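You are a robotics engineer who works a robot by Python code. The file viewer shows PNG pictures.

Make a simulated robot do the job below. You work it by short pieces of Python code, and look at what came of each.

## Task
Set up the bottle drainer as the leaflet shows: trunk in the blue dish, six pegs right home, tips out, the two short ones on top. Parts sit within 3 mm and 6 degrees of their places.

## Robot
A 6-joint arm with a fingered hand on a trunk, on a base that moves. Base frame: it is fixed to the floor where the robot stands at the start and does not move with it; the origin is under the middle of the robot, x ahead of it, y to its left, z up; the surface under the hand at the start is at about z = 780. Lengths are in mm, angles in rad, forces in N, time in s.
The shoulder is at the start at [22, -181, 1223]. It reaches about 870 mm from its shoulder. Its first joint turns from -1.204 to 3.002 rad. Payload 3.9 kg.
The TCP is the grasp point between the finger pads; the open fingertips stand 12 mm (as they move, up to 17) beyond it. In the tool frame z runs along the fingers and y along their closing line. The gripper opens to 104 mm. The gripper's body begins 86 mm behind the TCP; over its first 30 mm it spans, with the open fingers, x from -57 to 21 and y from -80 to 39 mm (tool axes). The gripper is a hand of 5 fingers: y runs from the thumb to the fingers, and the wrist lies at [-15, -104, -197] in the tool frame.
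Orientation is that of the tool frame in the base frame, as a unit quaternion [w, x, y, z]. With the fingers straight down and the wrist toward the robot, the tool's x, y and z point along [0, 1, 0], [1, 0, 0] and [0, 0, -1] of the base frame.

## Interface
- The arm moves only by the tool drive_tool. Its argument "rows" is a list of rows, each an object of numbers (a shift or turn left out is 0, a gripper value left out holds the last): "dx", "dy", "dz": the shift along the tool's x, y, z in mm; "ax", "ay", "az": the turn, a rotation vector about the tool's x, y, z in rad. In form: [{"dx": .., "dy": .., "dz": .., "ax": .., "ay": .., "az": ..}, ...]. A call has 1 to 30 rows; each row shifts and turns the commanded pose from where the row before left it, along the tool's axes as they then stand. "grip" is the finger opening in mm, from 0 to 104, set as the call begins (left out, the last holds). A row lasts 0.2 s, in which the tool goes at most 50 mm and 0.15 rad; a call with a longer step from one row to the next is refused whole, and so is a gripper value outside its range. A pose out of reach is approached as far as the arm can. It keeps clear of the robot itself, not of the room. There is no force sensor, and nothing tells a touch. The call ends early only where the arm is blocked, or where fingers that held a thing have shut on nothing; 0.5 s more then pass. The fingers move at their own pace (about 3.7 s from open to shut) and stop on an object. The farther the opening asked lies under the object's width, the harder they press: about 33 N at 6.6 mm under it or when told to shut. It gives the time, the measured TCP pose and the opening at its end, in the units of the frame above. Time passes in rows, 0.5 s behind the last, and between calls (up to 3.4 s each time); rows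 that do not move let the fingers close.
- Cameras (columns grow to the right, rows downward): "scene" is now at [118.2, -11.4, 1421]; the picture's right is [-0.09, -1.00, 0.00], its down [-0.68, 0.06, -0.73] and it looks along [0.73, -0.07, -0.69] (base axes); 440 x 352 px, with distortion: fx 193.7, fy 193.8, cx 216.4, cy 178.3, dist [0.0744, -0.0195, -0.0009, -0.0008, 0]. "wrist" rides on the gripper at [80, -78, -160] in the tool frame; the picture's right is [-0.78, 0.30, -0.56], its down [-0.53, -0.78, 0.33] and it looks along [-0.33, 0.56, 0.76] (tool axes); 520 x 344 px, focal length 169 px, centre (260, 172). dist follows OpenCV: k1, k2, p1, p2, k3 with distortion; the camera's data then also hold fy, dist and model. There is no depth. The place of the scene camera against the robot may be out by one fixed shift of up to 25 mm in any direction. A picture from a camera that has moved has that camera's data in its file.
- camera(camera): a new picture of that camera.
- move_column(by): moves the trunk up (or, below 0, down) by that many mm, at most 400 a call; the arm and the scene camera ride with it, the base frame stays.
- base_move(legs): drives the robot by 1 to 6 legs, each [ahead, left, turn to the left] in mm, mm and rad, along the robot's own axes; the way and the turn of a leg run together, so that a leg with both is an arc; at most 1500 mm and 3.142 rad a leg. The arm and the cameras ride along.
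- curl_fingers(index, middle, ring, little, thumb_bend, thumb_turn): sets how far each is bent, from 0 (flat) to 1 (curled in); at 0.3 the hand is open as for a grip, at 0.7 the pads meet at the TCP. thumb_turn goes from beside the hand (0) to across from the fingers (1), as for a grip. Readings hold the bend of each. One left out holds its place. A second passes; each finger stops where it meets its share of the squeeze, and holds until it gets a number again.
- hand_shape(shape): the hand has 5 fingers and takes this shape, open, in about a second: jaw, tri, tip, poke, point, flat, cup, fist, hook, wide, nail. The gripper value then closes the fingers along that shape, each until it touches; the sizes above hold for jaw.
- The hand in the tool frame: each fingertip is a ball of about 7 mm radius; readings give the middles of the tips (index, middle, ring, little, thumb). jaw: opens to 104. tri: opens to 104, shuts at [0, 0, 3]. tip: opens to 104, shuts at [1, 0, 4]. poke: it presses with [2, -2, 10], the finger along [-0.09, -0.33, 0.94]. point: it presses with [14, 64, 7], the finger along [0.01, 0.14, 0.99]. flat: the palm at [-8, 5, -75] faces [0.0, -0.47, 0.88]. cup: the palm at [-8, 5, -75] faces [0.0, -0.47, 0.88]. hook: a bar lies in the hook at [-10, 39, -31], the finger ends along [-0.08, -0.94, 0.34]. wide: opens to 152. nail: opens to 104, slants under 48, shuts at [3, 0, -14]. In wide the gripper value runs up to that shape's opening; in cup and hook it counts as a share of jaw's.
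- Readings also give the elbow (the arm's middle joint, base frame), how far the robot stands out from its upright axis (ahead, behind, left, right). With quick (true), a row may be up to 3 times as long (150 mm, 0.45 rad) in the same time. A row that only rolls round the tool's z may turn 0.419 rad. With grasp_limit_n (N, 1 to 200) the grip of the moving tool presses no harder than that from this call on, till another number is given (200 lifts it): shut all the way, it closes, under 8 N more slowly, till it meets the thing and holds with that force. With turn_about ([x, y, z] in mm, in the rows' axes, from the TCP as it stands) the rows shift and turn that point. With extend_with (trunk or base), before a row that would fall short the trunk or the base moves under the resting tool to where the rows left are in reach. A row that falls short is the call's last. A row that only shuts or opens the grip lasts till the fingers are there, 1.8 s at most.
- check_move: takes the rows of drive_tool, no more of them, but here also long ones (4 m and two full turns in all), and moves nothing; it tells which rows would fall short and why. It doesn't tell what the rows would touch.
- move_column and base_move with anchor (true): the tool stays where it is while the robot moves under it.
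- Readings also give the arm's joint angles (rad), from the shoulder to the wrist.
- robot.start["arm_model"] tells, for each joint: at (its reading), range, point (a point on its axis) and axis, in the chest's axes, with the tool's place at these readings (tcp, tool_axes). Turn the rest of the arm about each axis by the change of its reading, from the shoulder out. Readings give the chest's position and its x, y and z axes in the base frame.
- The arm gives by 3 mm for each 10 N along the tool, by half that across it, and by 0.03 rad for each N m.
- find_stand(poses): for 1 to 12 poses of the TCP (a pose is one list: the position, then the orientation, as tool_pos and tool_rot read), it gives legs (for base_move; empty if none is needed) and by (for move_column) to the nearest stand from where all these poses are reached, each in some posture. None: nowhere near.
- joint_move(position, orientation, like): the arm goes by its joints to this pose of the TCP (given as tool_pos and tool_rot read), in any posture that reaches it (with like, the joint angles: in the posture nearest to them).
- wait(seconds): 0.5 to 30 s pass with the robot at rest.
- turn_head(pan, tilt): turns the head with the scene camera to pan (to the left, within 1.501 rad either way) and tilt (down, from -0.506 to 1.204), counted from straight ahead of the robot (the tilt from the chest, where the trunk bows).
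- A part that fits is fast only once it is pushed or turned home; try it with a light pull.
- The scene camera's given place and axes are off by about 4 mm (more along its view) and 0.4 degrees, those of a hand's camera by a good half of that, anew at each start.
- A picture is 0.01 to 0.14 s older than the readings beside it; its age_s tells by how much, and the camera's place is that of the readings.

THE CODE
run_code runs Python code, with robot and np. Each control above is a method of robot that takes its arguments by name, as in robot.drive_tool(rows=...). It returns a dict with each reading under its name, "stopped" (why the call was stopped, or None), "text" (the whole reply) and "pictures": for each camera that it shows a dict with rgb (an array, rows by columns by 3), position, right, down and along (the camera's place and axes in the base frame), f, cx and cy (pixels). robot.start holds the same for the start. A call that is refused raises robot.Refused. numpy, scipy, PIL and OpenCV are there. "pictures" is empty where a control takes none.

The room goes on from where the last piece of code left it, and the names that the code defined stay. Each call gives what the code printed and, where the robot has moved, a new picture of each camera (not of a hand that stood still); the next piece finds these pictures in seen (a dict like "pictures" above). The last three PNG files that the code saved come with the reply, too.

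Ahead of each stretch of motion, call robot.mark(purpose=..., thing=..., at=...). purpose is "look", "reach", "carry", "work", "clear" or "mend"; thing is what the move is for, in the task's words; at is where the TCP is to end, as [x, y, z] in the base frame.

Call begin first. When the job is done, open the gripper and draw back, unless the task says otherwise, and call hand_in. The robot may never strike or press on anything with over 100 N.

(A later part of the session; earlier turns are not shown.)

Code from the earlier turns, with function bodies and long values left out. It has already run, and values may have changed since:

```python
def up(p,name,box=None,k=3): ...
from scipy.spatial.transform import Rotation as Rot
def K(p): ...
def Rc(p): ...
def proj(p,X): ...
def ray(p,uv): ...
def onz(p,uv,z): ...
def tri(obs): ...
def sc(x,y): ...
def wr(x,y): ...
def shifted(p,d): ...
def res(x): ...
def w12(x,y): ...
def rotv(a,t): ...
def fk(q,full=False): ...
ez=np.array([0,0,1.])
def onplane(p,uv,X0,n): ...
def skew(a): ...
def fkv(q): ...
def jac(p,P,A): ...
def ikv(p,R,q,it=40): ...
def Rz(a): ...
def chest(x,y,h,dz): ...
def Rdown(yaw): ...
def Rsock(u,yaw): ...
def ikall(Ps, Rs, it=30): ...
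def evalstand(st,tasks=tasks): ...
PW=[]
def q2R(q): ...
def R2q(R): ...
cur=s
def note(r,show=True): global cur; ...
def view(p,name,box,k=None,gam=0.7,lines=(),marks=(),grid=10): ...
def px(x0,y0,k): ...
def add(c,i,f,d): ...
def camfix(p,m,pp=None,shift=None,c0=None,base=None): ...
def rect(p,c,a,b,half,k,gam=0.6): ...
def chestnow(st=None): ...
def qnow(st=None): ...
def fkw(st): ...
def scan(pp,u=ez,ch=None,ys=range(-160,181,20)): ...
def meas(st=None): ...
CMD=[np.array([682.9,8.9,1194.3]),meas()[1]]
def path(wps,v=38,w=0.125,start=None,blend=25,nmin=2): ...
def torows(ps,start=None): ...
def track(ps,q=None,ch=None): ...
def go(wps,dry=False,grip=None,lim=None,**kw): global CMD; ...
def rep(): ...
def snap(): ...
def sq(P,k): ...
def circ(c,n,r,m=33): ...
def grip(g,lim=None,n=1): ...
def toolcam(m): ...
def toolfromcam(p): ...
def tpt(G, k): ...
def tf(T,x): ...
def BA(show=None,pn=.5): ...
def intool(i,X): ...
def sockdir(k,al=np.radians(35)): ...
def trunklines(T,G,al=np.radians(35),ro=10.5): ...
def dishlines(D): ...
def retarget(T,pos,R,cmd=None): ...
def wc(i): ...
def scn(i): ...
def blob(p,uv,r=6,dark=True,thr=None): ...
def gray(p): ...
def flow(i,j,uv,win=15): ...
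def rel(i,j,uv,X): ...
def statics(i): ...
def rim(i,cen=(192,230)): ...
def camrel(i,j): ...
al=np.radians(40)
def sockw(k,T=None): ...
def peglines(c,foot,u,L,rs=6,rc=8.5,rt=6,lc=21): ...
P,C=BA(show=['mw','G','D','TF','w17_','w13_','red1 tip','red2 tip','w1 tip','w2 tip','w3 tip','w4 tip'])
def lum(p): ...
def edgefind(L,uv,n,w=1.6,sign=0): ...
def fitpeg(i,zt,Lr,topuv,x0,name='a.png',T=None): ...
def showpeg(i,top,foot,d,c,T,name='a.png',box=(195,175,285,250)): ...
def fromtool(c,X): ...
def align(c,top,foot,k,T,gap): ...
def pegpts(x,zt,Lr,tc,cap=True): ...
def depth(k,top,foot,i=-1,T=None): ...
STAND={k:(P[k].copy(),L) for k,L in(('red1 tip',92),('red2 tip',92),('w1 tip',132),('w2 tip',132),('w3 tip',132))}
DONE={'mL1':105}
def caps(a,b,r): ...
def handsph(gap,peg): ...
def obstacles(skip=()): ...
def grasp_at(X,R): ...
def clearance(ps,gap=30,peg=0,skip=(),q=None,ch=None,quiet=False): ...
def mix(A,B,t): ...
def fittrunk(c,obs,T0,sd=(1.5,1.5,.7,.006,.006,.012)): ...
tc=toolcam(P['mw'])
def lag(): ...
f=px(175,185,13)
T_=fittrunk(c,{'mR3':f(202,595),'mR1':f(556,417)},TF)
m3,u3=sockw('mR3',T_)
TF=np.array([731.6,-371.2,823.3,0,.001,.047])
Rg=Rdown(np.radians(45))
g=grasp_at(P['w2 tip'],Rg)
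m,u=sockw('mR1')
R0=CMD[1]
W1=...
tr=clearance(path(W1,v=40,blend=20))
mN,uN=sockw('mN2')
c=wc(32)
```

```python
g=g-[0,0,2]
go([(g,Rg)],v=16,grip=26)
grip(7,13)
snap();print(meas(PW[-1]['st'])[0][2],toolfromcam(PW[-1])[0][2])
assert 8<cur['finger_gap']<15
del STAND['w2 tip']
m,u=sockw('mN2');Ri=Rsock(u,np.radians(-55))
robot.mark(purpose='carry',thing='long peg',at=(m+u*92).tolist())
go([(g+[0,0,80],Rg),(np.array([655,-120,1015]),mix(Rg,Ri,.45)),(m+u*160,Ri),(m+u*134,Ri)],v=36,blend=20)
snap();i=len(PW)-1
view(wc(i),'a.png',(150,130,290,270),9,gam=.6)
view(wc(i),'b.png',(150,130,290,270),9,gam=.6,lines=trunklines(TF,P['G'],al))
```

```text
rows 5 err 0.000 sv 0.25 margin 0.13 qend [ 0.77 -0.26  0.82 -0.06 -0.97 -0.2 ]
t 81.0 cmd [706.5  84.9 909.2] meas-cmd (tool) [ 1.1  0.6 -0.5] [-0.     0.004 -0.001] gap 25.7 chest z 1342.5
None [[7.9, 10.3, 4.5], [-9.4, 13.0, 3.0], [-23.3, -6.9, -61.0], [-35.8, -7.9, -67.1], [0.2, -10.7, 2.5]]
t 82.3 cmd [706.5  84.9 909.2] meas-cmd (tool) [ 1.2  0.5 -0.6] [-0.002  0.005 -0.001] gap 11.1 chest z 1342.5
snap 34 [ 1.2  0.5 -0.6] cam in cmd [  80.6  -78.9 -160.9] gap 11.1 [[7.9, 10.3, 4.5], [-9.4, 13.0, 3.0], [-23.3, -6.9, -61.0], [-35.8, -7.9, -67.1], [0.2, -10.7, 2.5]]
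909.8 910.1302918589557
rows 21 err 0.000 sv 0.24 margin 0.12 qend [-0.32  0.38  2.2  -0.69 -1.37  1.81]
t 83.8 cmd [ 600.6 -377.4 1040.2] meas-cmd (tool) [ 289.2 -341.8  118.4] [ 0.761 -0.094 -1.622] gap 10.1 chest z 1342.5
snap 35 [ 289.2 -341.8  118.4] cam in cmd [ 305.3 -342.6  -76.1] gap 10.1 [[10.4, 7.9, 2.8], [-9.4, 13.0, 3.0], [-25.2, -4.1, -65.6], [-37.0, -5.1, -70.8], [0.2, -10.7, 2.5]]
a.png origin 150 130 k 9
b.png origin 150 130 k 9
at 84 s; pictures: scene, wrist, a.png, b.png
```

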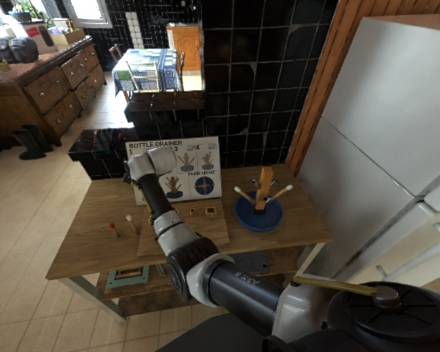

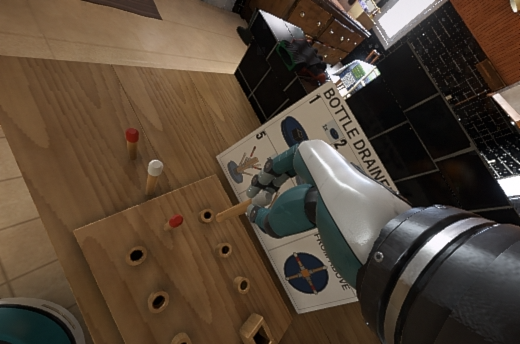

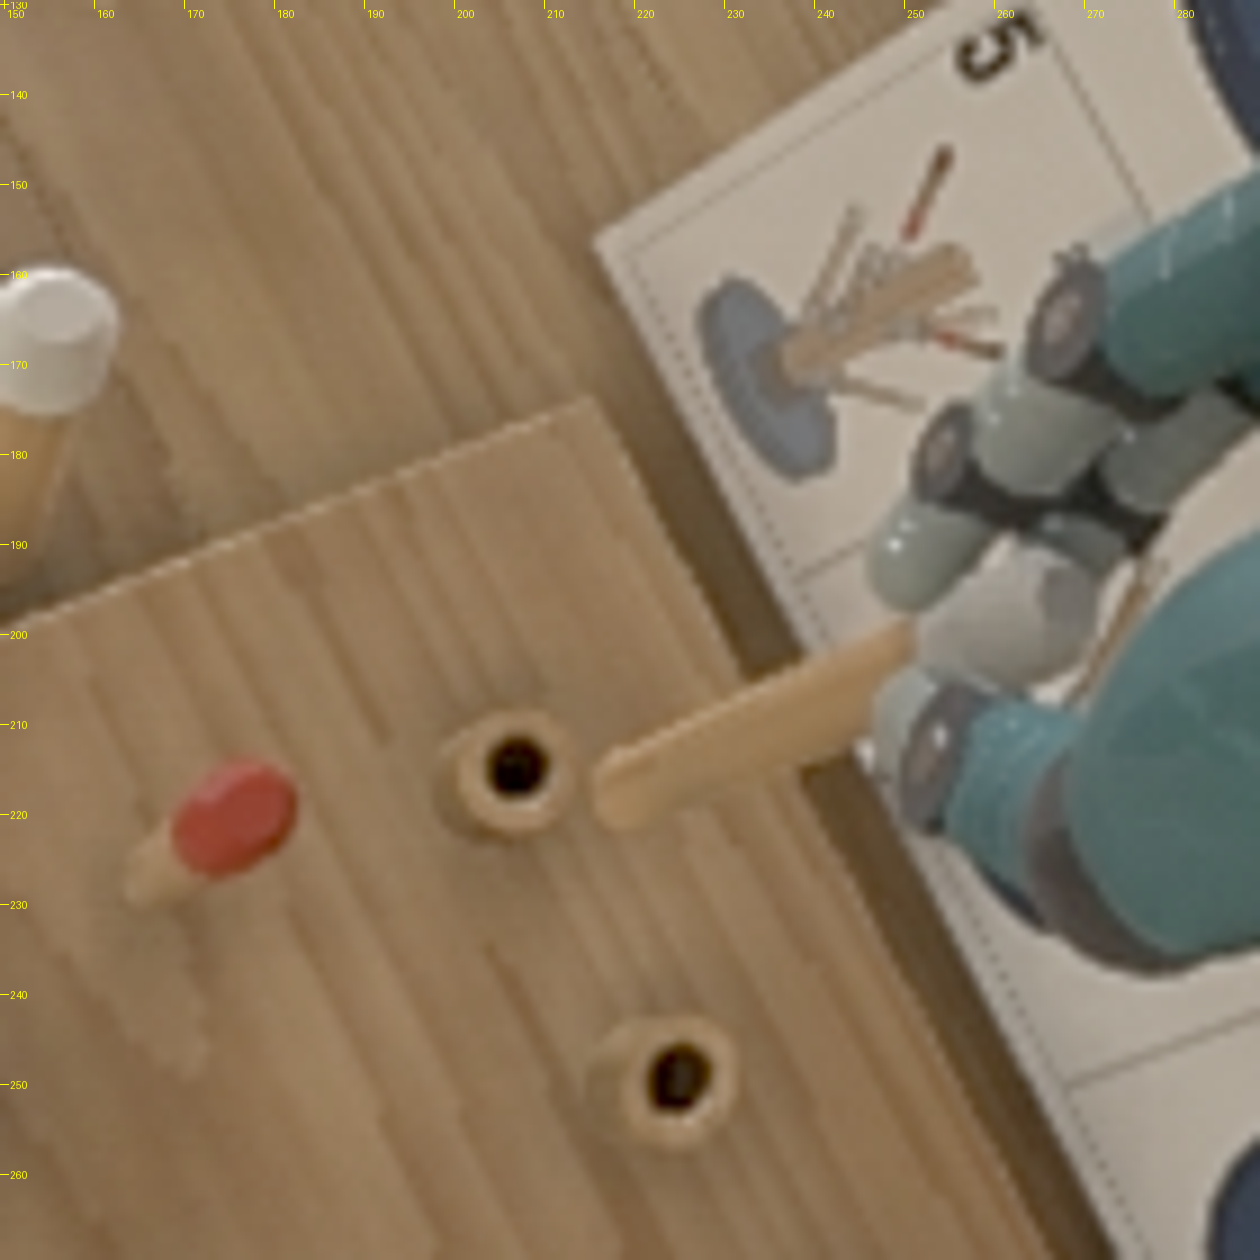

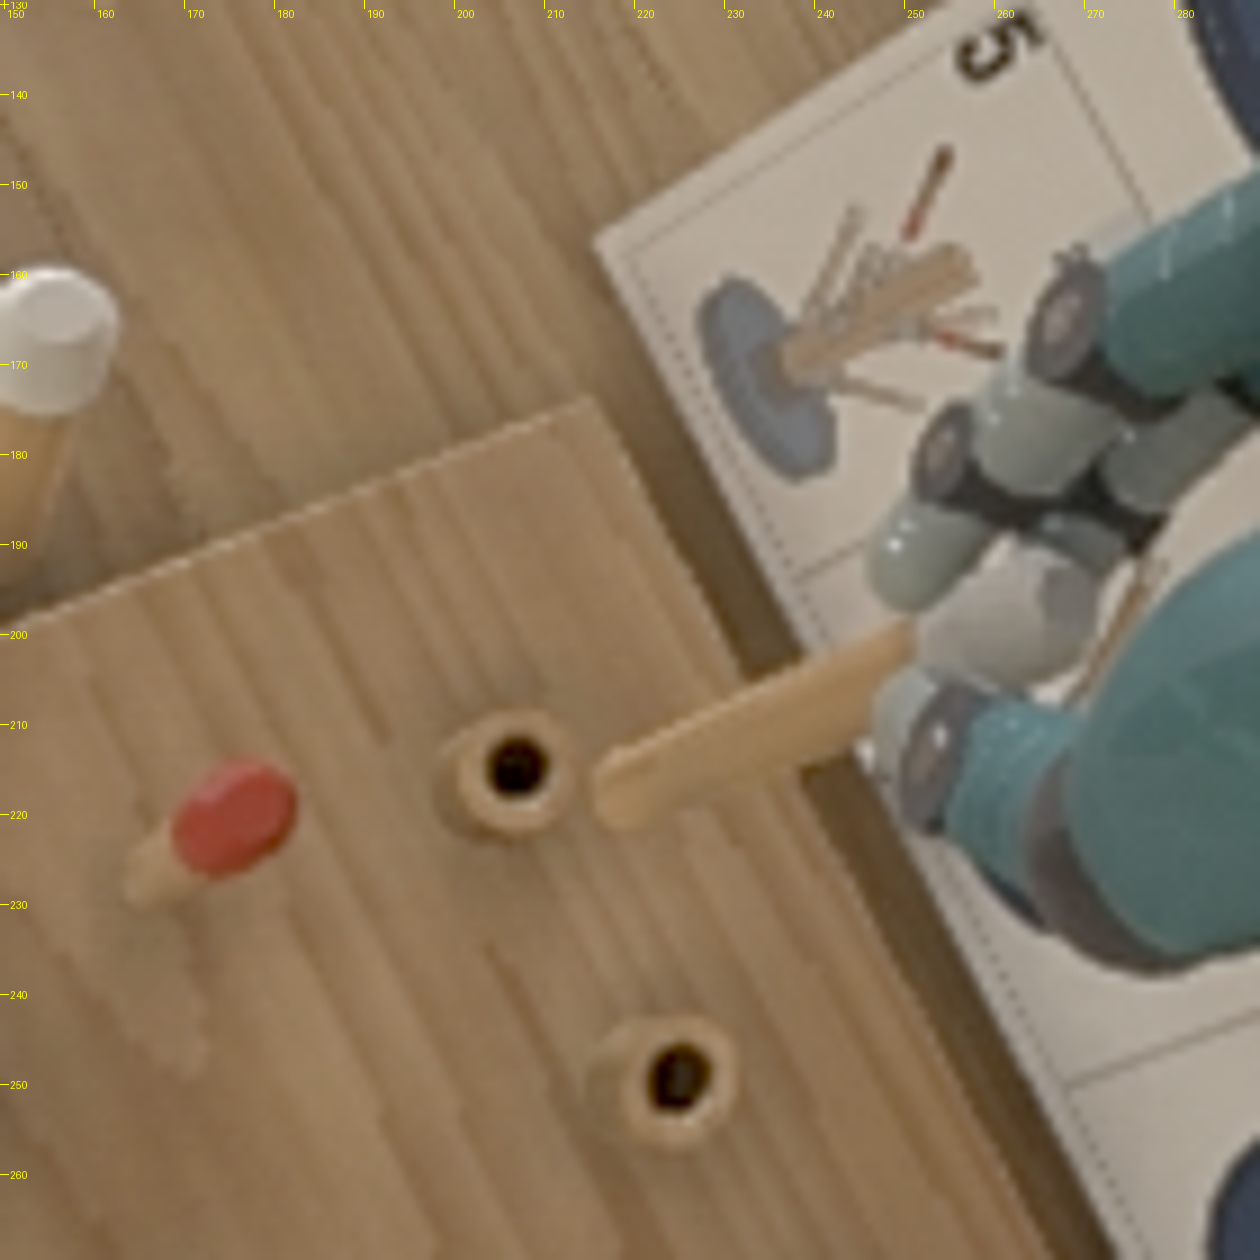

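```python
print(cur['text'])
psx=path([(g+[0,0,80],Rg),(np.array([655,-120,1015]),mix(Rg,Ri,.45)),(m+u*160,Ri),(m+u*134,Ri)],v=36,blend=20,start=(g,Rg))
for p,R in psx[:6]:print(p,Rot.from_matrix(R.T@meas()[1]).as_rotvec())
print(toolfromcam(PW[-1])[0])
```

```text
time: 83.8
tool_pos: [703.0, 71.4, 989.1]
tool_rot: [0.002, 0.402, 0.916, 0.014]
finger_gap: 10.1
shape: tri
bend: [0.7, 0.66, 1.0, 1.0, 0.66, 1.0]
fingertips: [[10.4, 7.9, 2.8], [-9.4, 13.0, 3.0], [-25.2, -4.1, -65.6], [-37.0, -5.1, -70.8], [0.2, -10.7, 2.5]]
joint angles: [0.716, -0.288, 0.0, 1.169, -0.103, -1.236, -0.18]
elbow: [348.5, -129.4, 1123.8]
out of reach, approached as far as the arm can: row 5 (row 5: the arm would meet the robot's body; short by 30.0 mm and 0.122 rad)
joints allow a turn about the tool's z of: [0.0, -1.047]
trunk travel left (down, up): [-445.0, 12.0]
robot x, y, heading: [91.6, -152.9, 0.445]
stands out: [701.0, 308.0, 293.0, 284.0]
chest position: [67.8, -165.4, 1342.5]
chest axes: [[0.9029, 0.4299, -0.0023], [-0.4299, 0.9029, 0.0013], [0.0027, -0.0002, 1.0]]
head pan, tilt: [-0.452, 0.752]
[706.533  84.9   916.066] [-0.027  0.007  0.042]
[706.533  84.9   936.619] [-0.027  0.007  0.042]
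[706.493  84.742 970.709] [-0.027  0.007  0.041]
[703.004  70.868 990.527] [-0.003  0.004 -0.01 ]
[695.716  41.892 994.627] [ 0.047 -0.002 -0.116]
[688.33   12.526 998.323] [ 0.098 -0.009 -0.223]
[701.797  72.113 988.465]
at 84 s; pictures: none, as the robot has not moved
```

```python
CMD=list(psx[3])
def chk(wps,**kw):
    t=robot.check_move(rows=torows(path(wps,**kw))[:30])['text'];print(t.split('fingertips')[0][:500]);return t.startswith('every row')
_go=go
def go(wps,dry=False,grip=None,lim=None,**kw):
    t=robot.check_move(rows=torows(path(wps,**kw))[:30])['text']
    assert t.startswith('every row'),t
    r=_go(wps,dry,grip,lim,**kw)
    assert 'out of reach' not in r['text'],r['text']
    return r
for yw in(-55,-40):
  Ri=Rsock(u,np.radians(yw))
  W2=[(np.array([712,-60,1005]),mix(Rg,Ri,.12)),(np.array([655,-240,1035]),mix(Rg,Ri,.55)),(m+u*160,Ri),(m+u*134,Ri)]
  tr=clearance(path(W2,v=36,blend=20),10,122);print(tr[::2,:6].round(2));chk(W2,v=36,blend=20)
```

```text
20 rows; err 0.000 sv 0.24 margin 0.13 maxdq 0.16 [('mN2', (4, 19)), ('trunk', (24, 19)), ('pegmL1', (26, 12)), ('mL3', (43, 15)), ('mR3', (43, 19))]
[[ 0.71 -0.27  1.18 -0.1  -1.24 -0.17]
 [ 0.62 -0.19  1.38 -0.05 -1.31 -0.16]
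 [ 0.51 -0.07  1.59  0.04 -1.36 -0.1 ]
 [ 0.34 -0.    1.82 -0.02 -1.33  0.11]
 [ 0.18  0.08  2.   -0.11 -1.27  0.37]
 [ 0.02  0.18  2.12 -0.22 -1.22  0.69]
 [-0.11  0.23  2.19 -0.38 -1.2   1.01]
 [-0.22  0.28  2.24 -0.54 -1.25  1.32]
 [-0.31  0.35  2.28 -0.65 -1.35  1.63]
 [-0.33  0.38  2.23 -0.69 -1.39  1.8 ]]
every row is in reach

19 rows; err 0.000 sv 0.19 margin 0.13 maxdq 0.20 [('mN2', (4, 18)), ('trunk', (24, 18)), ('pegmL1', (25, 12)), ('mL3', (43, 18)), ('mR3', (43, 18))]
[[ 0.71 -0.27  1.17 -0.1  -1.24 -0.17]
 [ 0.62 -0.2   1.37 -0.04 -1.31 -0.18]
 [ 0.52 -0.07  1.58  0.05 -1.36 -0.14]
 [ 0.34  0.01  1.83  0.01 -1.33  0.05]
 [ 0.16  0.12  2.02 -0.05 -1.25  0.31]
 [-0.03  0.25  2.15 -0.17 -1.17  0.64]
 [-0.2   0.33  2.23 -0.36 -1.12  1.  ]
 [-0.35  0.43  2.27 -0.55 -1.15  1.4 ]
 [-0.47  0.53  2.28 -0.68 -1.25  1.75]
 [-0.45  0.51  2.21 -0.7  -1.21  1.78]]
every row is in reach
at 84 s; pictures: scene, wrist
```

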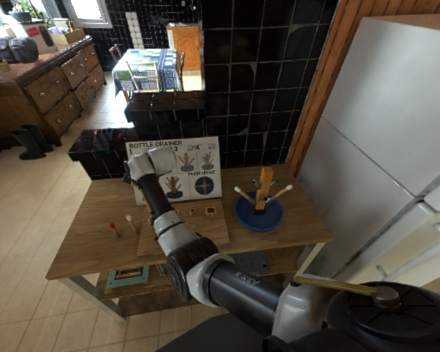

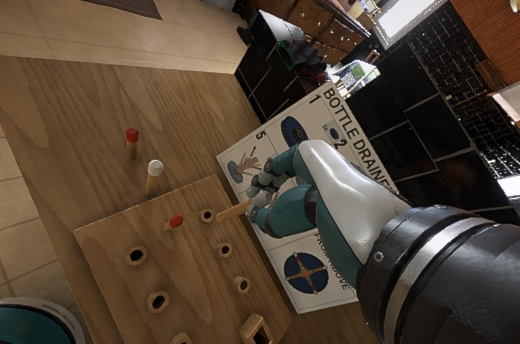

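```python
Ri=Rsock(u,np.radians(-55))
W2=[(np.array([712,-60,1005]),mix(Rg,Ri,.12)),(np.array([645,-240,1042]),mix(Rg,Ri,.55)),(m+u*160,Ri),(m+u*135,Ri)]
robot.mark(purpose='carry',thing='long peg',at=(m+u*92).tolist())
go(W2,v=36,blend=20)
snap();i=len(PW)-1
view(wc(i),'a.png',(150,130,290,270),9,gam=.6)
view(wc(i),'b.png',(150,130,290,270),9,gam=.6,lines=trunklines(TF,P['G'],al))
```

```text
rows 20 err 0.000 sv 0.24 margin 0.13 qend [-0.32  0.38  2.2  -0.69 -1.37  1.81]
t 89.0 cmd [ 600.  -377.4 1040.9] meas-cmd (tool) [-0.4  0.3  2.7] [ 0.006  0.008 -0.004] gap 10.2 chest z 1342.3
snap 36 [-0.4  0.3  2.7] cam in cmd [  79.8  -77.8 -157.3] gap 10.2 [[9.0, 6.3, 2.7], [-9.8, 12.5, 3.3], [-25.2, -4.1, -65.6], [-37.0, -5.1, -70.8], [0.6, -12.3, 1.5]]
a.png origin 150 130 k 9
b.png origin 150 130 k 9
at 89 s; pictures: scene, wrist, a.png, b.png
```

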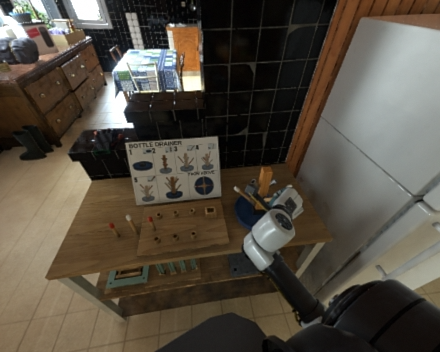

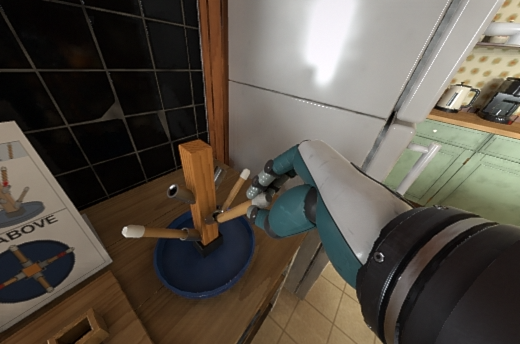

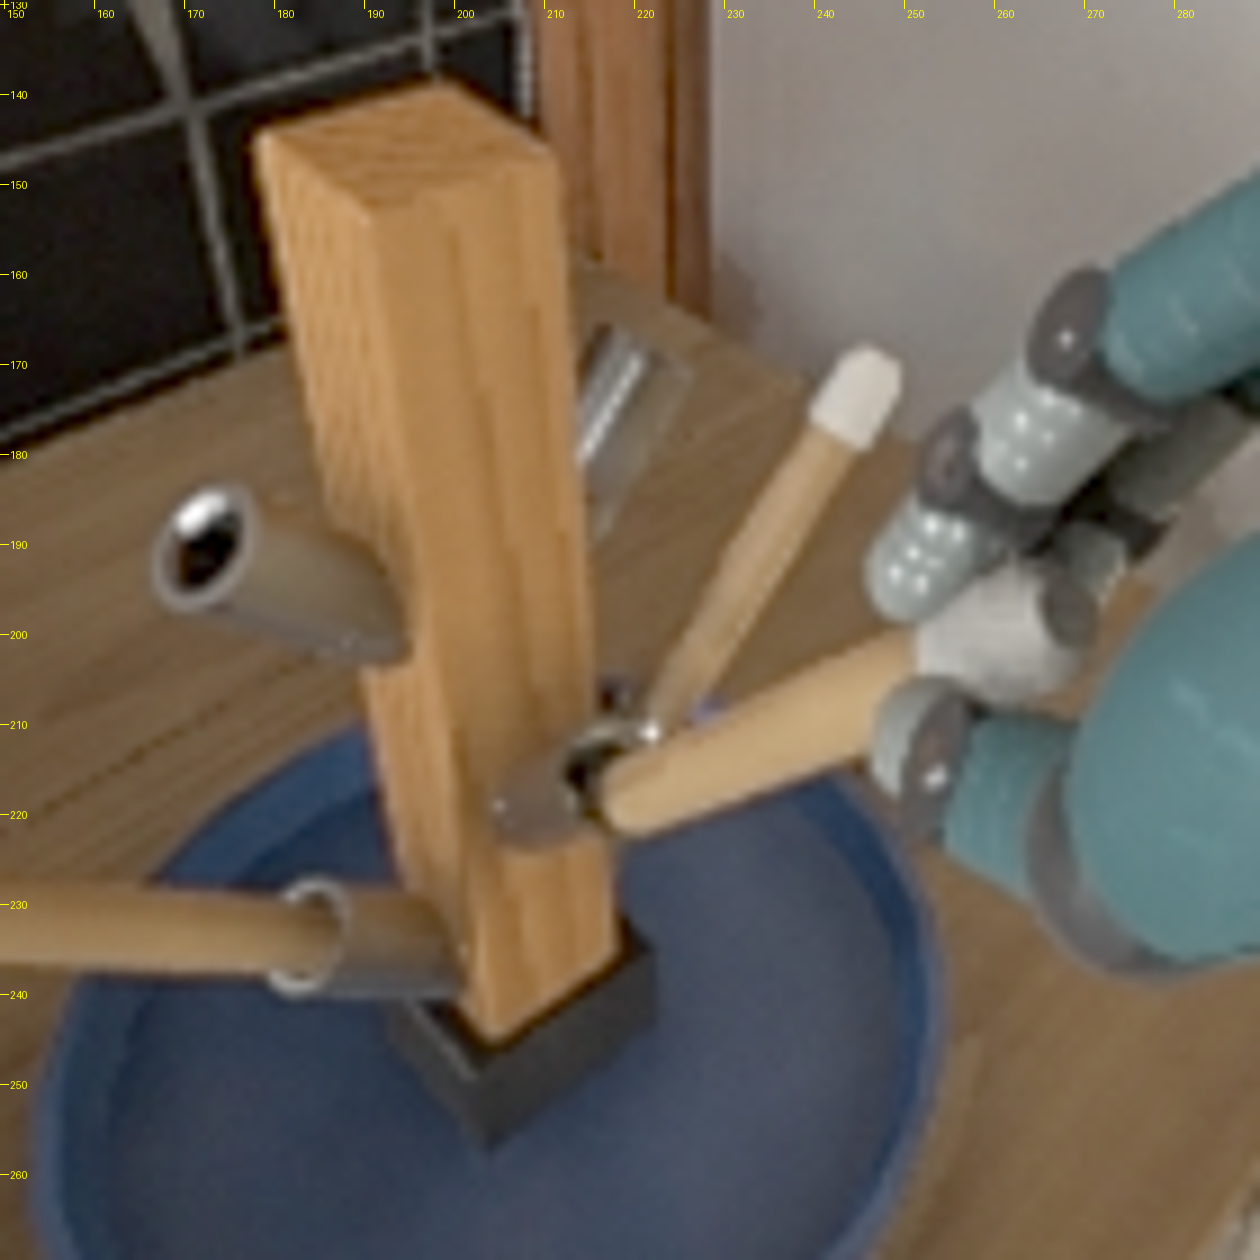

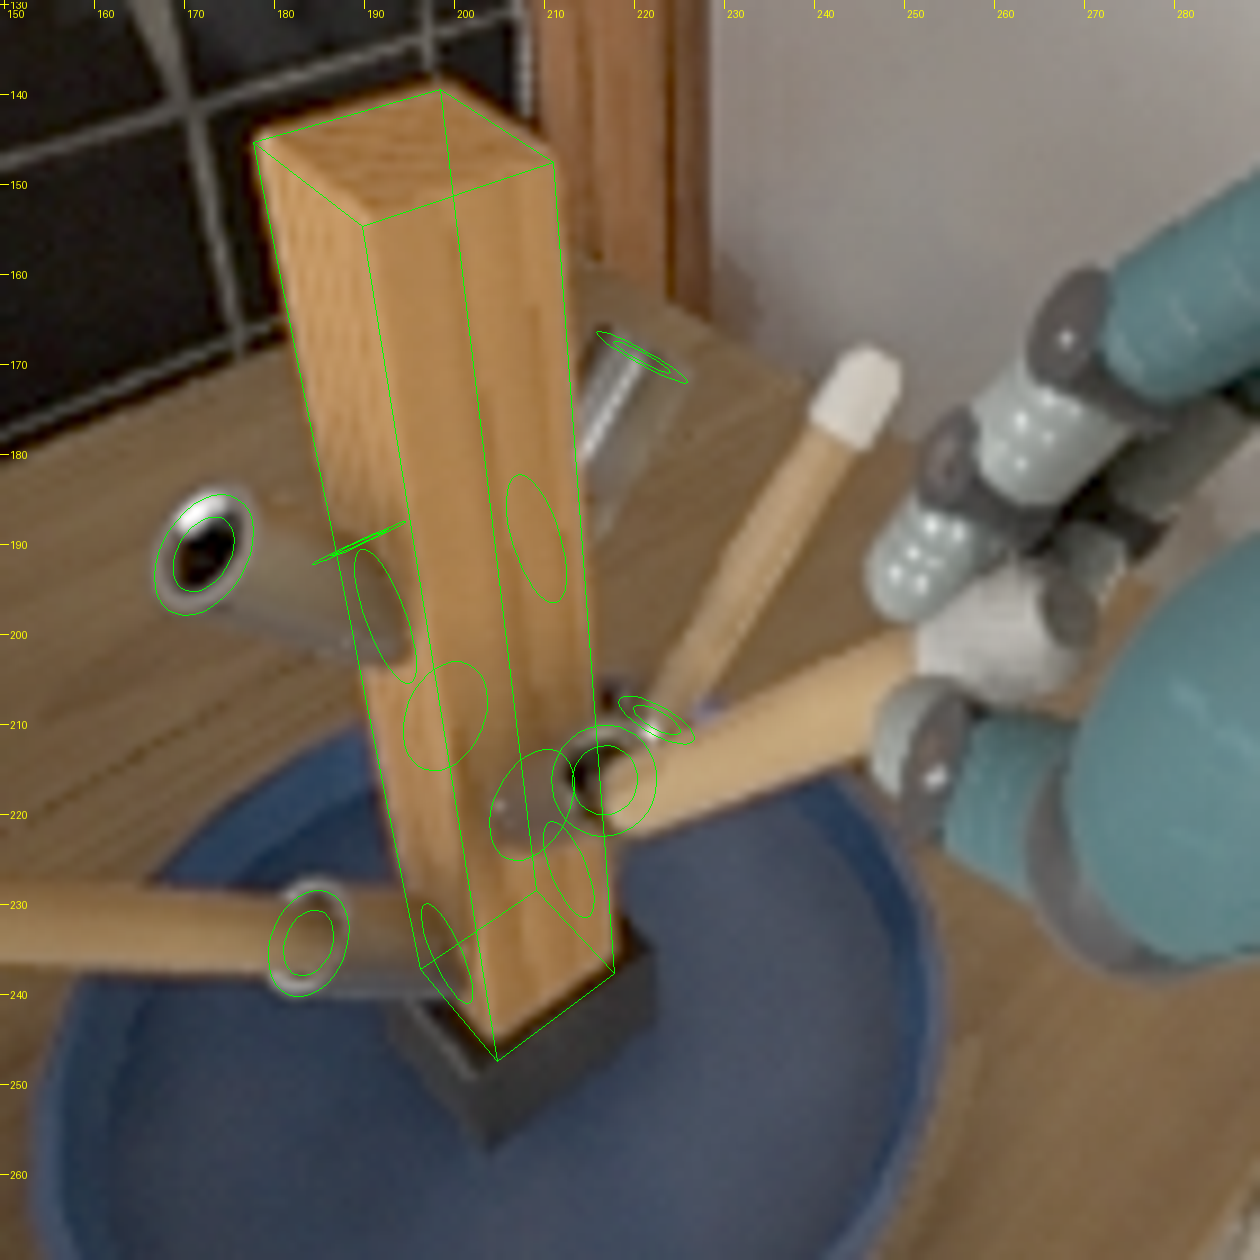

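```python
f=px(150,130,9);c=wc(i)
TF=fittrunk(c,{'mL3':f(203,548),'mL1':f(309,938),'mN2':f(604,773),'T++':f(254,136),'T+-':f(442,80),'T--':f(554,152)},TF)
zt=-13
top,foot,d=fitpeg(i,zt,131.5,f(1069,609),onz(tc,f(638,797),118.5)[:2])
p_,R_,u=align(c,top,foot,'mN2',TF,5)
go([(p_,R_)],v=4,w=.04)
snap();i=len(PW)-1;c=wc(i)
top,foot,d=fitpeg(i,zt,131.5,f(1069,609),foot[:2])
showpeg(i,top,foot,d,c,TF,box=(165,175,275,250))
p_,R_,u=align(c,top,foot,'mN2',TF,3)
```

```text
trunk [ 732.009 -371.462  824.149    0.002    0.003    0.049] {'mL3': [0.11, -0.19], 'mL1': [-0.07, -0.04], 'mN2': [0.17, 0.03], 'T++': [-0.03, -0.17], 'T+-': [-0.14, 0.28], 'T--': [-0.06, 0.25]}
peg top [ -5.    5.8 -13. ] foot [ -4.3  -1.7 118.3] r 6.17 rms 0.57 endw [1. 1. 1. 1. 1. 1. 1. 1. 1.]
gap 13.1 lateral(tool) [-3.7 -4.4 -0. ] angle 3.5
rows 5 err 0.000 sv 0.28 margin 0.32 qend [-0.26  0.28  2.13 -0.81 -1.33  1.77]
t 90.2 cmd [ 607.1 -372.  1036.5] meas-cmd (tool) [ 0.8 -0.8  3.1] [ 0.006  0.006 -0.001] gap 10.8 chest z 1342.3
snap 37 [ 0.8 -0.8  3.1] cam in cmd [  80.3  -77.6 -158.5] gap 10.8 [[7.1, 8.1, 2.4], [-9.8, 12.5, 3.3], [-25.2, -4.1, -65.6], [-37.0, -5.1, -70.8], [0.6, -12.3, 1.5]]
peg top [ -5.4   5.6 -13. ] foot [ -5.4  -1.2 118.3] r 6.14 rms 0.68 endw [1. 1. 1. 1. 1. 1. 1. 1. 1.]
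a.png origin 165 175 k 13
gap 6.5 lateral(tool) [-1.4  0.7  0.1] angle 0.6
at 90 s; pictures: scene, wrist, a.png
```

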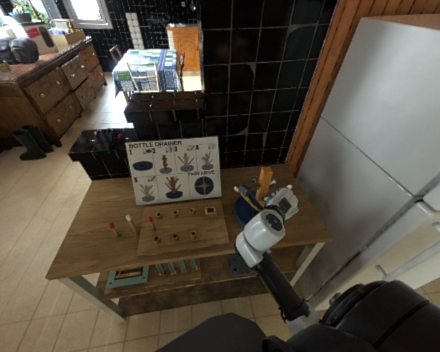

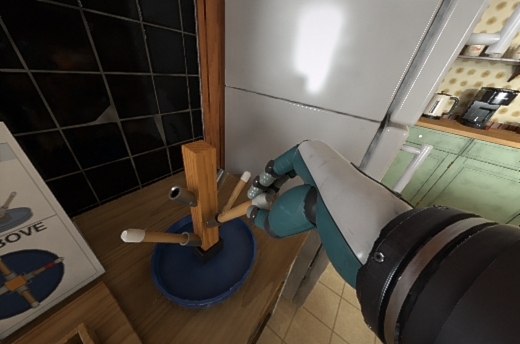

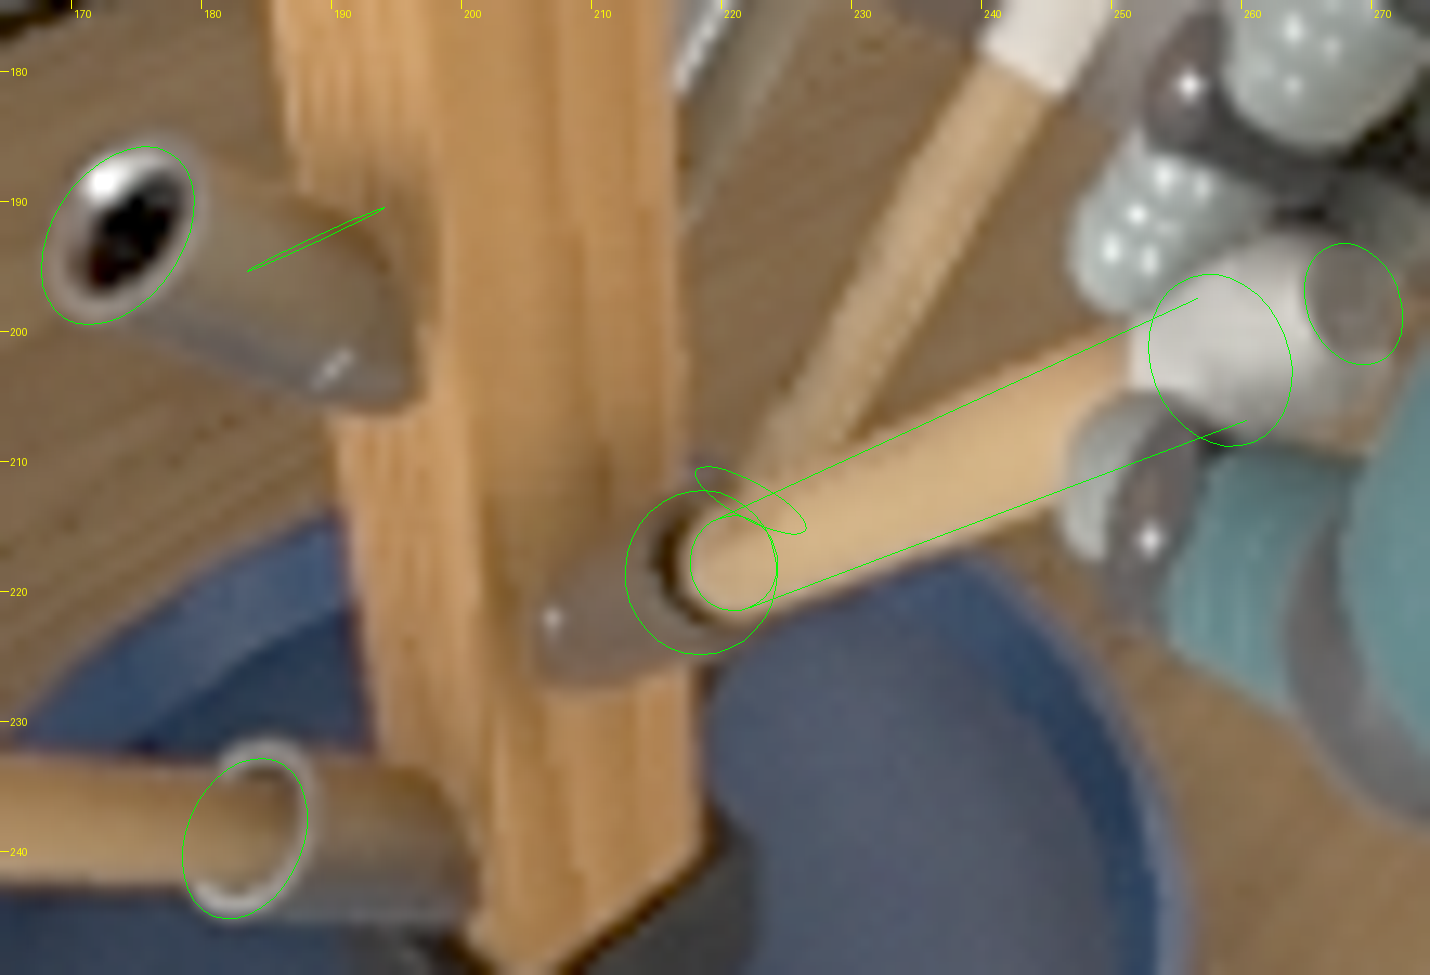

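```python
f=px(165,175,13)
TF=fittrunk(c,{'mL3':f(123,229),'mL1':f(252,831),'mN2':f(707,567)},TF)
p_,R_,u=align(c,top,foot,'mN2',TF,3)
def insert(k,p_,R_,u,thing,final=31.5):
    robot.mark(purpose='work',thing=thing,at=(p_-u*31).tolist())
    l0=lag();go([(p_,R_),(p_-u*7,R_)],v=5,blend=1)
    if lag()-l0<2.3: go([(p_-u*(3+final),R_)],v=7)
    else: print('RESISTS')
    snap();depth(k,top,foot);print('lag',lag()-l0)
    showpeg(len(PW)-1,top,foot,d,wc(len(PW)-1),TF,box=(170,175,280,255))
insert('mN2',p_,R_,u,'long peg')
```

```text
trunk [ 732.106 -372.563  824.224    0.001    0.004    0.046] {'mL3': [0.06, 0.01], 'mL1': [-0.12, 0.06], 'mN2': [0.01, -0.03]}
gap 6.5 lateral(tool) [-1.1 -0.1  0. ] angle 0.4
rows 5 err 0.000 sv 0.34 margin 0.38 qend [-0.26  0.29  2.1  -0.81 -1.31  1.8 ]
t 91.5 cmd [ 614.4 -371.9 1028.9] meas-cmd (tool) [1.2 0.9 2.6] [ 0.003  0.003 -0.001] gap 10.8 chest z 1342.3
rows 7 err 0.000 sv 0.35 margin 0.42 qend [-0.22  0.28  1.99 -0.82 -1.25  1.84]
t 93.1 cmd [ 632.  -371.1 1007.8] meas-cmd (tool) [ 1.2 -0.4 -0. ] [ 0.001  0.003 -0.001] gap 10.9 chest z 1342.2
snap 38 [ 1.2 -0.4 -0. ] cam in cmd [  81.6  -79.7 -160. ] gap 10.9 [[6.7, 7.9, 3.4], [-9.8, 12.5, 3.3], [-25.2, -4.1, -65.6], [-37.0, -5.1, -70.8], [-1.3, -12.0, 1.9]]
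depth cmd 29.6 meas 29.6 cam 29.7
lag 3.1182182691482425
a.png origin 170 175 k 13
at 93 s; pictures: scene, wrist, a.png
```

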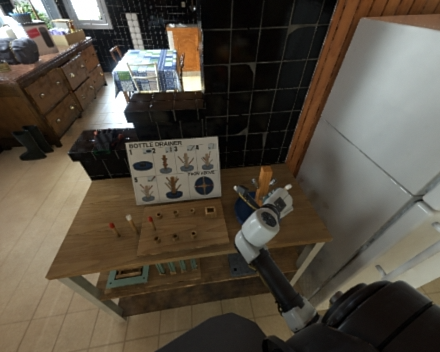

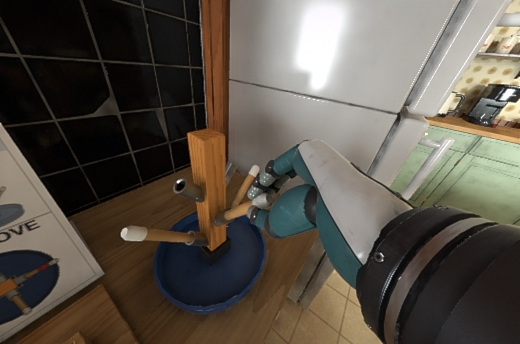

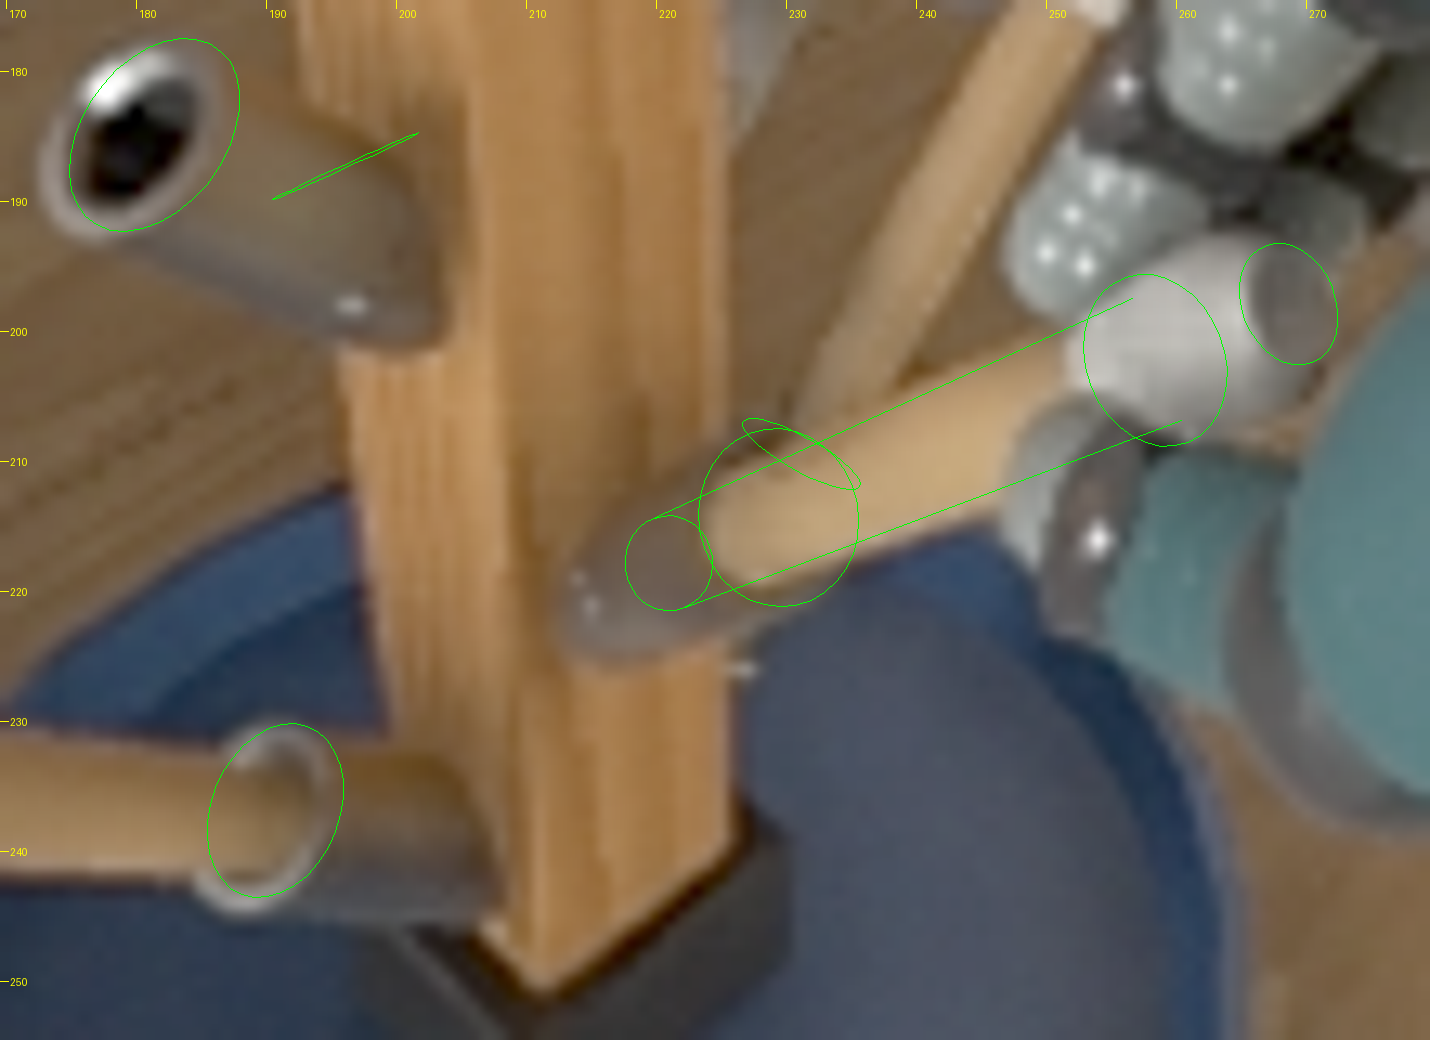

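```python
DONE['mN2']=105;TF=np.array([732,-371.5,823.8,0,.002,.047])
st=cur['robot x, y, heading'];c_,CR_=chestnow();C0=Rz(-st[2])@(c_-[st[0],st[1],0]);CR0=Rz(-st[2])@CR_
tasks={}
for k,L in(('mF2',120),('mL3',80),('mR3',80)):
    m,u=sockw(k);tasks[k]=([m+u*(L-32),m+u*(L+35)],u)
for k in('w1 tip','red2 tip','red1 tip'):tasks[k]=([P[k],P[k]+ez*60],ez)
yaws=np.radians(np.arange(-100,121,15))
def evalstand(st):
    c,CR=chest(*st);Ps=[];Rs=[]
    for n,(pp,u) in tasks.items():
        for y in yaws:
            R=Rsock(u,y) if u[2]<.999 else Rdown(y)
            for X in pp: Ps.append(CR.T@(X-c));Rs.append(CR.T@R)
    mg,q=ikall(np.array(Ps),np.array(Rs),15)[0];mg=np.minimum(mg,q[:,1]+.55*(np.maximum(q[:,0],0)-.62)+.22+.12)
    return mg.reshape(len(tasks),len(yaws),2).min(2)
out=[]
for y in range(-250,251,25):
  for h in np.arange(0,.95,.08):
      for dd in(330,360,390,430):
        x=525-0.1336*y-dd;m_=evalstand((x,y,h,0));out.append(((round(x),y,round(float(h),2)),m_.max(1),np.degrees(yaws[m_.argmax(1)])))
tn=list(tasks)
for grp in(tn,['w1 tip','mF2'],['w1 tip','mF2','red2 tip','mR3'],['w1 tip','mF2','red2 tip','red1 tip','mL3'],['red1 tip','mL3'],['red2 tip','mR3']):
    idx=[tn.index(k) for k in grp];print(grp);out.sort(key=lambda a:-a[1][idx].min())
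    for o_ in out[:5]:print(o_[0],o_[1][idx].round(2),o_[2][idx].round())
```

```text
['mF2', 'mL3', 'mR3', 'w1 tip', 'red2 tip', 'red1 tip']
(185, -150, 0.72) [0.14 0.13 0.04 0.15 0.2  0.14] [  5. -25.  80. 110. 110. 110.]
(158, -175, 0.8) [0.14 0.07 0.03 0.29 0.32 0.2 ] [-10. -25.  80. 110. 110.  95.]
(202, -50, 0.64) [ 0.17  0.09 -0.    0.07  0.19  0.  ] [-10. -25.  50. 110. 110. 110.]
(182, -125, 0.64) [ 0.13  0.21 -0.01  0.1   0.16  0.1 ] [-10. -25.  80. 110. 110. 110.]
(182, -125, 0.56) [-0.02  0.22  0.02  0.04  0.1   0.03] [-10.   5.  80. 110. 110. 110.]
['w1 tip', 'mF2']
(198, -250, 0.88) [0.25 0.22] [110.  35.]
(195, -225, 0.88) [0.25 0.18] [110.  35.]
(178, -100, 0.8) [0.24 0.17] [110. -10.]
(168, -250, 0.8) [0.23 0.17] [110.  20.]
(182, -125, 0.8) [0.22 0.17] [110.   5.]
['w1 tip', 'mF2', 'red2 tip', 'mR3']
(192, -200, 0.64) [0.08 0.14 0.1  0.06] [110.  20. 110. 110.]
(185, -150, 0.72) [0.15 0.14 0.2  0.04] [110.   5. 110.  80.]
(188, -175, 0.56) [0.03 0.1  0.06 0.15] [110. -10. 110.  95.]
(158, -175, 0.8) [0.29 0.14 0.32 0.03] [110. -10. 110.  80.]
(192, -200, 0.56) [0.01 0.1  0.04 0.06] [110.   5. 110.  95.]
['w1 tip', 'mF2', 'red2 tip', 'red1 tip', 'mL3']
(185, -150, 0.72) [0.15 0.14 0.2  0.14 0.13] [110.   5. 110. 110. -25.]
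(182, -125, 0.72) [0.16 0.15 0.22 0.15 0.1 ] [110.   5. 110. 110. -25.]
(162, -200, 0.8) [0.29 0.16 0.31 0.13 0.1 ] [110.   5. 110.  80. -25.]
(182, -125, 0.64) [0.1  0.13 0.16 0.1  0.21] [110. -10. 110. 110. -25.]
(222, -200, 0.8) [0.09 0.2  0.12 0.11 0.09] [110.  35. 110. 110. -25.]
['red1 tip', 'mL3']
(62, 250, 0.48) [0.49 0.46] [ 80. -55.]
(65, 225, 0.48) [0.43 0.5 ] [ 80. -55.]
(68, 200, 0.56) [0.45 0.43] [ 80. -55.]
(62, 250, 0.4) [0.43 0.52] [ 80. -25.]
(65, 225, 0.56) [0.5  0.42] [ 80. -70.]
['red2 tip', 'mR3']
(105, -75, 0.4) [0.26 0.27] [110. -70.]
(102, -50, 0.4) [0.29 0.24] [110. -70.]
(98, -25, 0.32) [0.27 0.23] [110. -40.]
(102, -50, 0.32) [0.23 0.29] [110. -40.]
(108, -100, 0.4) [0.22 0.29] [110. -70.]
at 93 s; pictures: none, as the robot has not moved
```

```python
print(np.degrees(yaws).round())
for B in((185,-150,.72),(178,-100,.68),(165,-160,.76)):
    print(B);print(evalstand((*B,0)).clip(-.09).round(2))
```

```text
[-100.  -85.  -70.  -55.  -40.  -25.  -10.    5.   20.   35.   50.   65.   80.   95.  110.]
(185, -150, 0.72)
[[-0.09 -0.09 -0.09 -0.02 -0.02  0.04  0.11  0.14  0.11 -0.05 -0.09 -0.09 -0.09 -0.09 -0.09]
 [-0.09 -0.09 -0.09  0.02  0.1   0.13  0.12  0.06 -0.03 -0.09 -0.09 -0.09 -0.09 -0.09 -0.09]
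 [-0.09 -0.09 -0.09 -0.09 -0.09 -0.09 -0.09 -0.09 -0.09 -0.09 -0.09 -0.09  0.04 -0.09 -0.09]
 [-0.09 -0.09 -0.09 -0.09 -0.09 -0.09 -0.09 -0.09 -0.09 -0.09 -0.09 -0.09 -0.04  0.06  0.15]
 [-0.07 -0.02 -0.03 -0.09 -0.09 -0.09 -0.09 -0.09 -0.09 -0.09 -0.09 -0.08  0.02  0.12  0.2 ]
 [-0.09 -0.09 -0.09 -0.09 -0.09 -0.09 -0.09 -0.09 -0.09 -0.09 -0.09 -0.09 -0.04  0.06  0.14]]
(178, -100, 0.68)
[[-0.09 -0.09 -0.09 -0.07 -0.01  0.07  0.07 -0.01 -0.09 -0.09 -0.09 -0.09 -0.09 -0.09 -0.09]
 [-0.09 -0.09 -0.07  0.04  0.1   0.13  0.11  0.05  0.   -0.02 -0.09 -0.09 -0.02 -0.09 -0.09]
 [-0.09 -0.09 -0.09 -0.09 -0.09 -0.09 -0.09 -0.09 -0.09 -0.09 -0.09 -0.09 -0.07 -0.09 -0.09]
 [-0.09 -0.06 -0.09 -0.09 -0.09 -0.09 -0.09 -0.09 -0.09 -0.09 -0.09 -0.09 -0.03  0.06  0.15]
 [-0.09 -0.06 -0.09 -0.09 -0.09 -0.09 -0.09 -0.09 -0.09 -0.09 -0.09 -0.04  0.06  0.15  0.23]
 [-0.09 -0.09 -0.09 -0.09 -0.09 -0.09 -0.09 -0.09 -0.09 -0.09 -0.09 -0.09 -0.07  0.02  0.12]]
(165, -160, 0.76)
[[-0.09 -0.09 -0.09 -0.09 -0.01  0.08  0.15  0.07 -0.03 -0.09 -0.09 -0.09 -0.09 -0.09 -0.09]
 [-0.09 -0.09 -0.09 -0.01  0.07  0.1   0.09  0.05 -0.03 -0.09 -0.09 -0.06 -0.09 -0.09 -0.09]
 [-0.09 -0.09 -0.09 -0.09 -0.09 -0.09 -0.09 -0.09 -0.09 -0.09 -0.09 -0.09 -0.09 -0.09 -0.09]
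 [-0.09 -0.09 -0.09 -0.05 -0.09 -0.09 -0.09 -0.09 -0.09 -0.09 -0.09 -0.03  0.06  0.15  0.24]
 [-0.09 -0.01  0.06 -0.02 -0.09 -0.09 -0.09 -0.09 -0.09 -0.09 -0.07  0.02  0.11  0.2   0.28]
 [-0.09 -0.09 -0.09 -0.09 -0.09 -0.09 -0.09 -0.09 -0.09 -0.09 -0.09 -0.02  0.06  0.16  0.09]]
at 93 s; pictures: none, as the robot has not moved
```

```python
out=[]
for y in range(-400,251,25):
  for h in np.arange(0,1.25,.08):
      for dd in(330,360,390,430,480,530):
        x=525-0.1336*y-dd;m_=evalstand((x,y,h,0));out.append(((round(x),y,round(float(h),2)),m_.max(1),np.degrees(yaws[m_.argmax(1)])))
for grp in(['w1 tip','mF2'],['red2 tip','red1 tip','mL3','mR3'],['red2 tip','red1 tip','mL3'],['mF2']):
    idx=[tn.index(k) for k in grp];print(grp);out.sort(key=lambda a:-a[1][idx].min())
    for o_ in out[:6]:print(o_[0],o_[1][idx].round(2),o_[2][idx].round())
    print(evalstand((*out[0][0],0))[idx].clip(-.09).round(2))
```

```text
['w1 tip', 'mF2']
(198, -250, 0.88) [0.25 0.22] [110.  35.]
(208, -325, 0.96) [0.22 0.23] [95. 50.]
(242, -350, 1.04) [0.27 0.21] [110.  80.]
(175, -300, 0.96) [0.3  0.21] [95. 35.]
(202, -275, 0.88) [0.23 0.21] [110.  35.]
(238, -325, 0.96) [0.21 0.21] [110.  65.]
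[[-0.09 -0.09 -0.09 -0.09 -0.07 -0.09 -0.09 -0.09 -0.09 -0.09 -0.08 -0.01  0.07  0.16  0.25]
 [-0.09 -0.09 -0.09 -0.09 -0.09 -0.09  0.01  0.13  0.19  0.22  0.14 -0.02 -0.09 -0.09 -0.09]]
['red2 tip', 'red1 tip', 'mL3', 'mR3']
(98, -25, 0.48) [0.32 0.16 0.42 0.15] [ 95.  95. -25. -70.]
(55, -75, 0.56) [0.46 0.15 0.43 0.15] [ 95.  65. -25. -70.]
(102, -50, 0.48) [0.28 0.13 0.42 0.17] [ 95.  95. -25. -85.]
(135, 0, 0.48) [0.26 0.13 0.35 0.13] [ 95. 110. -25. -85.]
(58, -100, 0.64) [0.47 0.19 0.35 0.13] [ 95.  65. -25. -85.]
(95, 0, 0.4) [0.31 0.12 0.48 0.14] [ 95.  95. -10. -40.]
[[-0.05  0.08  0.03 -0.05 -0.09 -0.09 -0.09 -0.09 -0.09 -0.02  0.06  0.16  0.24  0.32  0.25]
 [-0.09 -0.09 -0.09 -0.09 -0.09 -0.09 -0.09 -0.09 -0.09 -0.09 -0.09 -0.02  0.07  0.16 -0.03]
 [ 0.01  0.12  0.23  0.33  0.39  0.42  0.4   0.35  0.29  0.21  0.13  0.04 -0.08 -0.09 -0.09]
 [-0.09  0.04  0.15  0.12  0.04  0.07  0.12 -0.01 -0.09 -0.09 -0.09 -0.09 -0.09 -0.09 -0.09]]
['red2 tip', 'red1 tip', 'mL3']
(18, 200, 0.48) [0.65 0.5  0.5 ] [ 50.  80. -25.]
(-18, 100, 0.64) [0.65 0.51 0.49] [ 50.  65. -25.]
(-22, 125, 0.56) [0.64 0.49 0.49] [ 50.  65. -10.]
(22, 175, 0.56) [0.66 0.51 0.49] [ 65.  80. -40.]
(-15, 75, 0.64) [0.62 0.48 0.53] [ 65.  65. -25.]
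(-15, 75, 0.72) [0.66 0.52 0.48] [ 50.  65. -40.]
[[ 0.1   0.17  0.27  0.34  0.32  0.33  0.36  0.41  0.49  0.57  0.65  0.63  0.52  0.36  0.1 ]
 [-0.09 -0.01  0.23  0.16  0.12  0.1   0.1   0.13  0.18  0.26  0.34  0.42  0.5   0.41  0.17]
 [-0.09 -0.09  0.25  0.4   0.47  0.5   0.48  0.44  0.39  0.32  0.19 -0.09 -0.09 -0.09 -0.09]]
['mF2']
(248, -400, 0.96) [0.31] [50.]
(245, -375, 0.96) [0.31] [65.]
(248, -400, 1.04) [0.29] [80.]
(238, -325, 0.88) [0.28] [50.]
(212, -350, 0.96) [0.27] [50.]
(218, -400, 1.04) [0.27] [65.]
[[-0.09 -0.09 -0.09 -0.09 -0.09 -0.09 -0.09  0.01  0.19  0.29  0.31  0.3   0.16 -0.02 -0.09]]
at 93 s; pictures: none, as the robot has not moved
```

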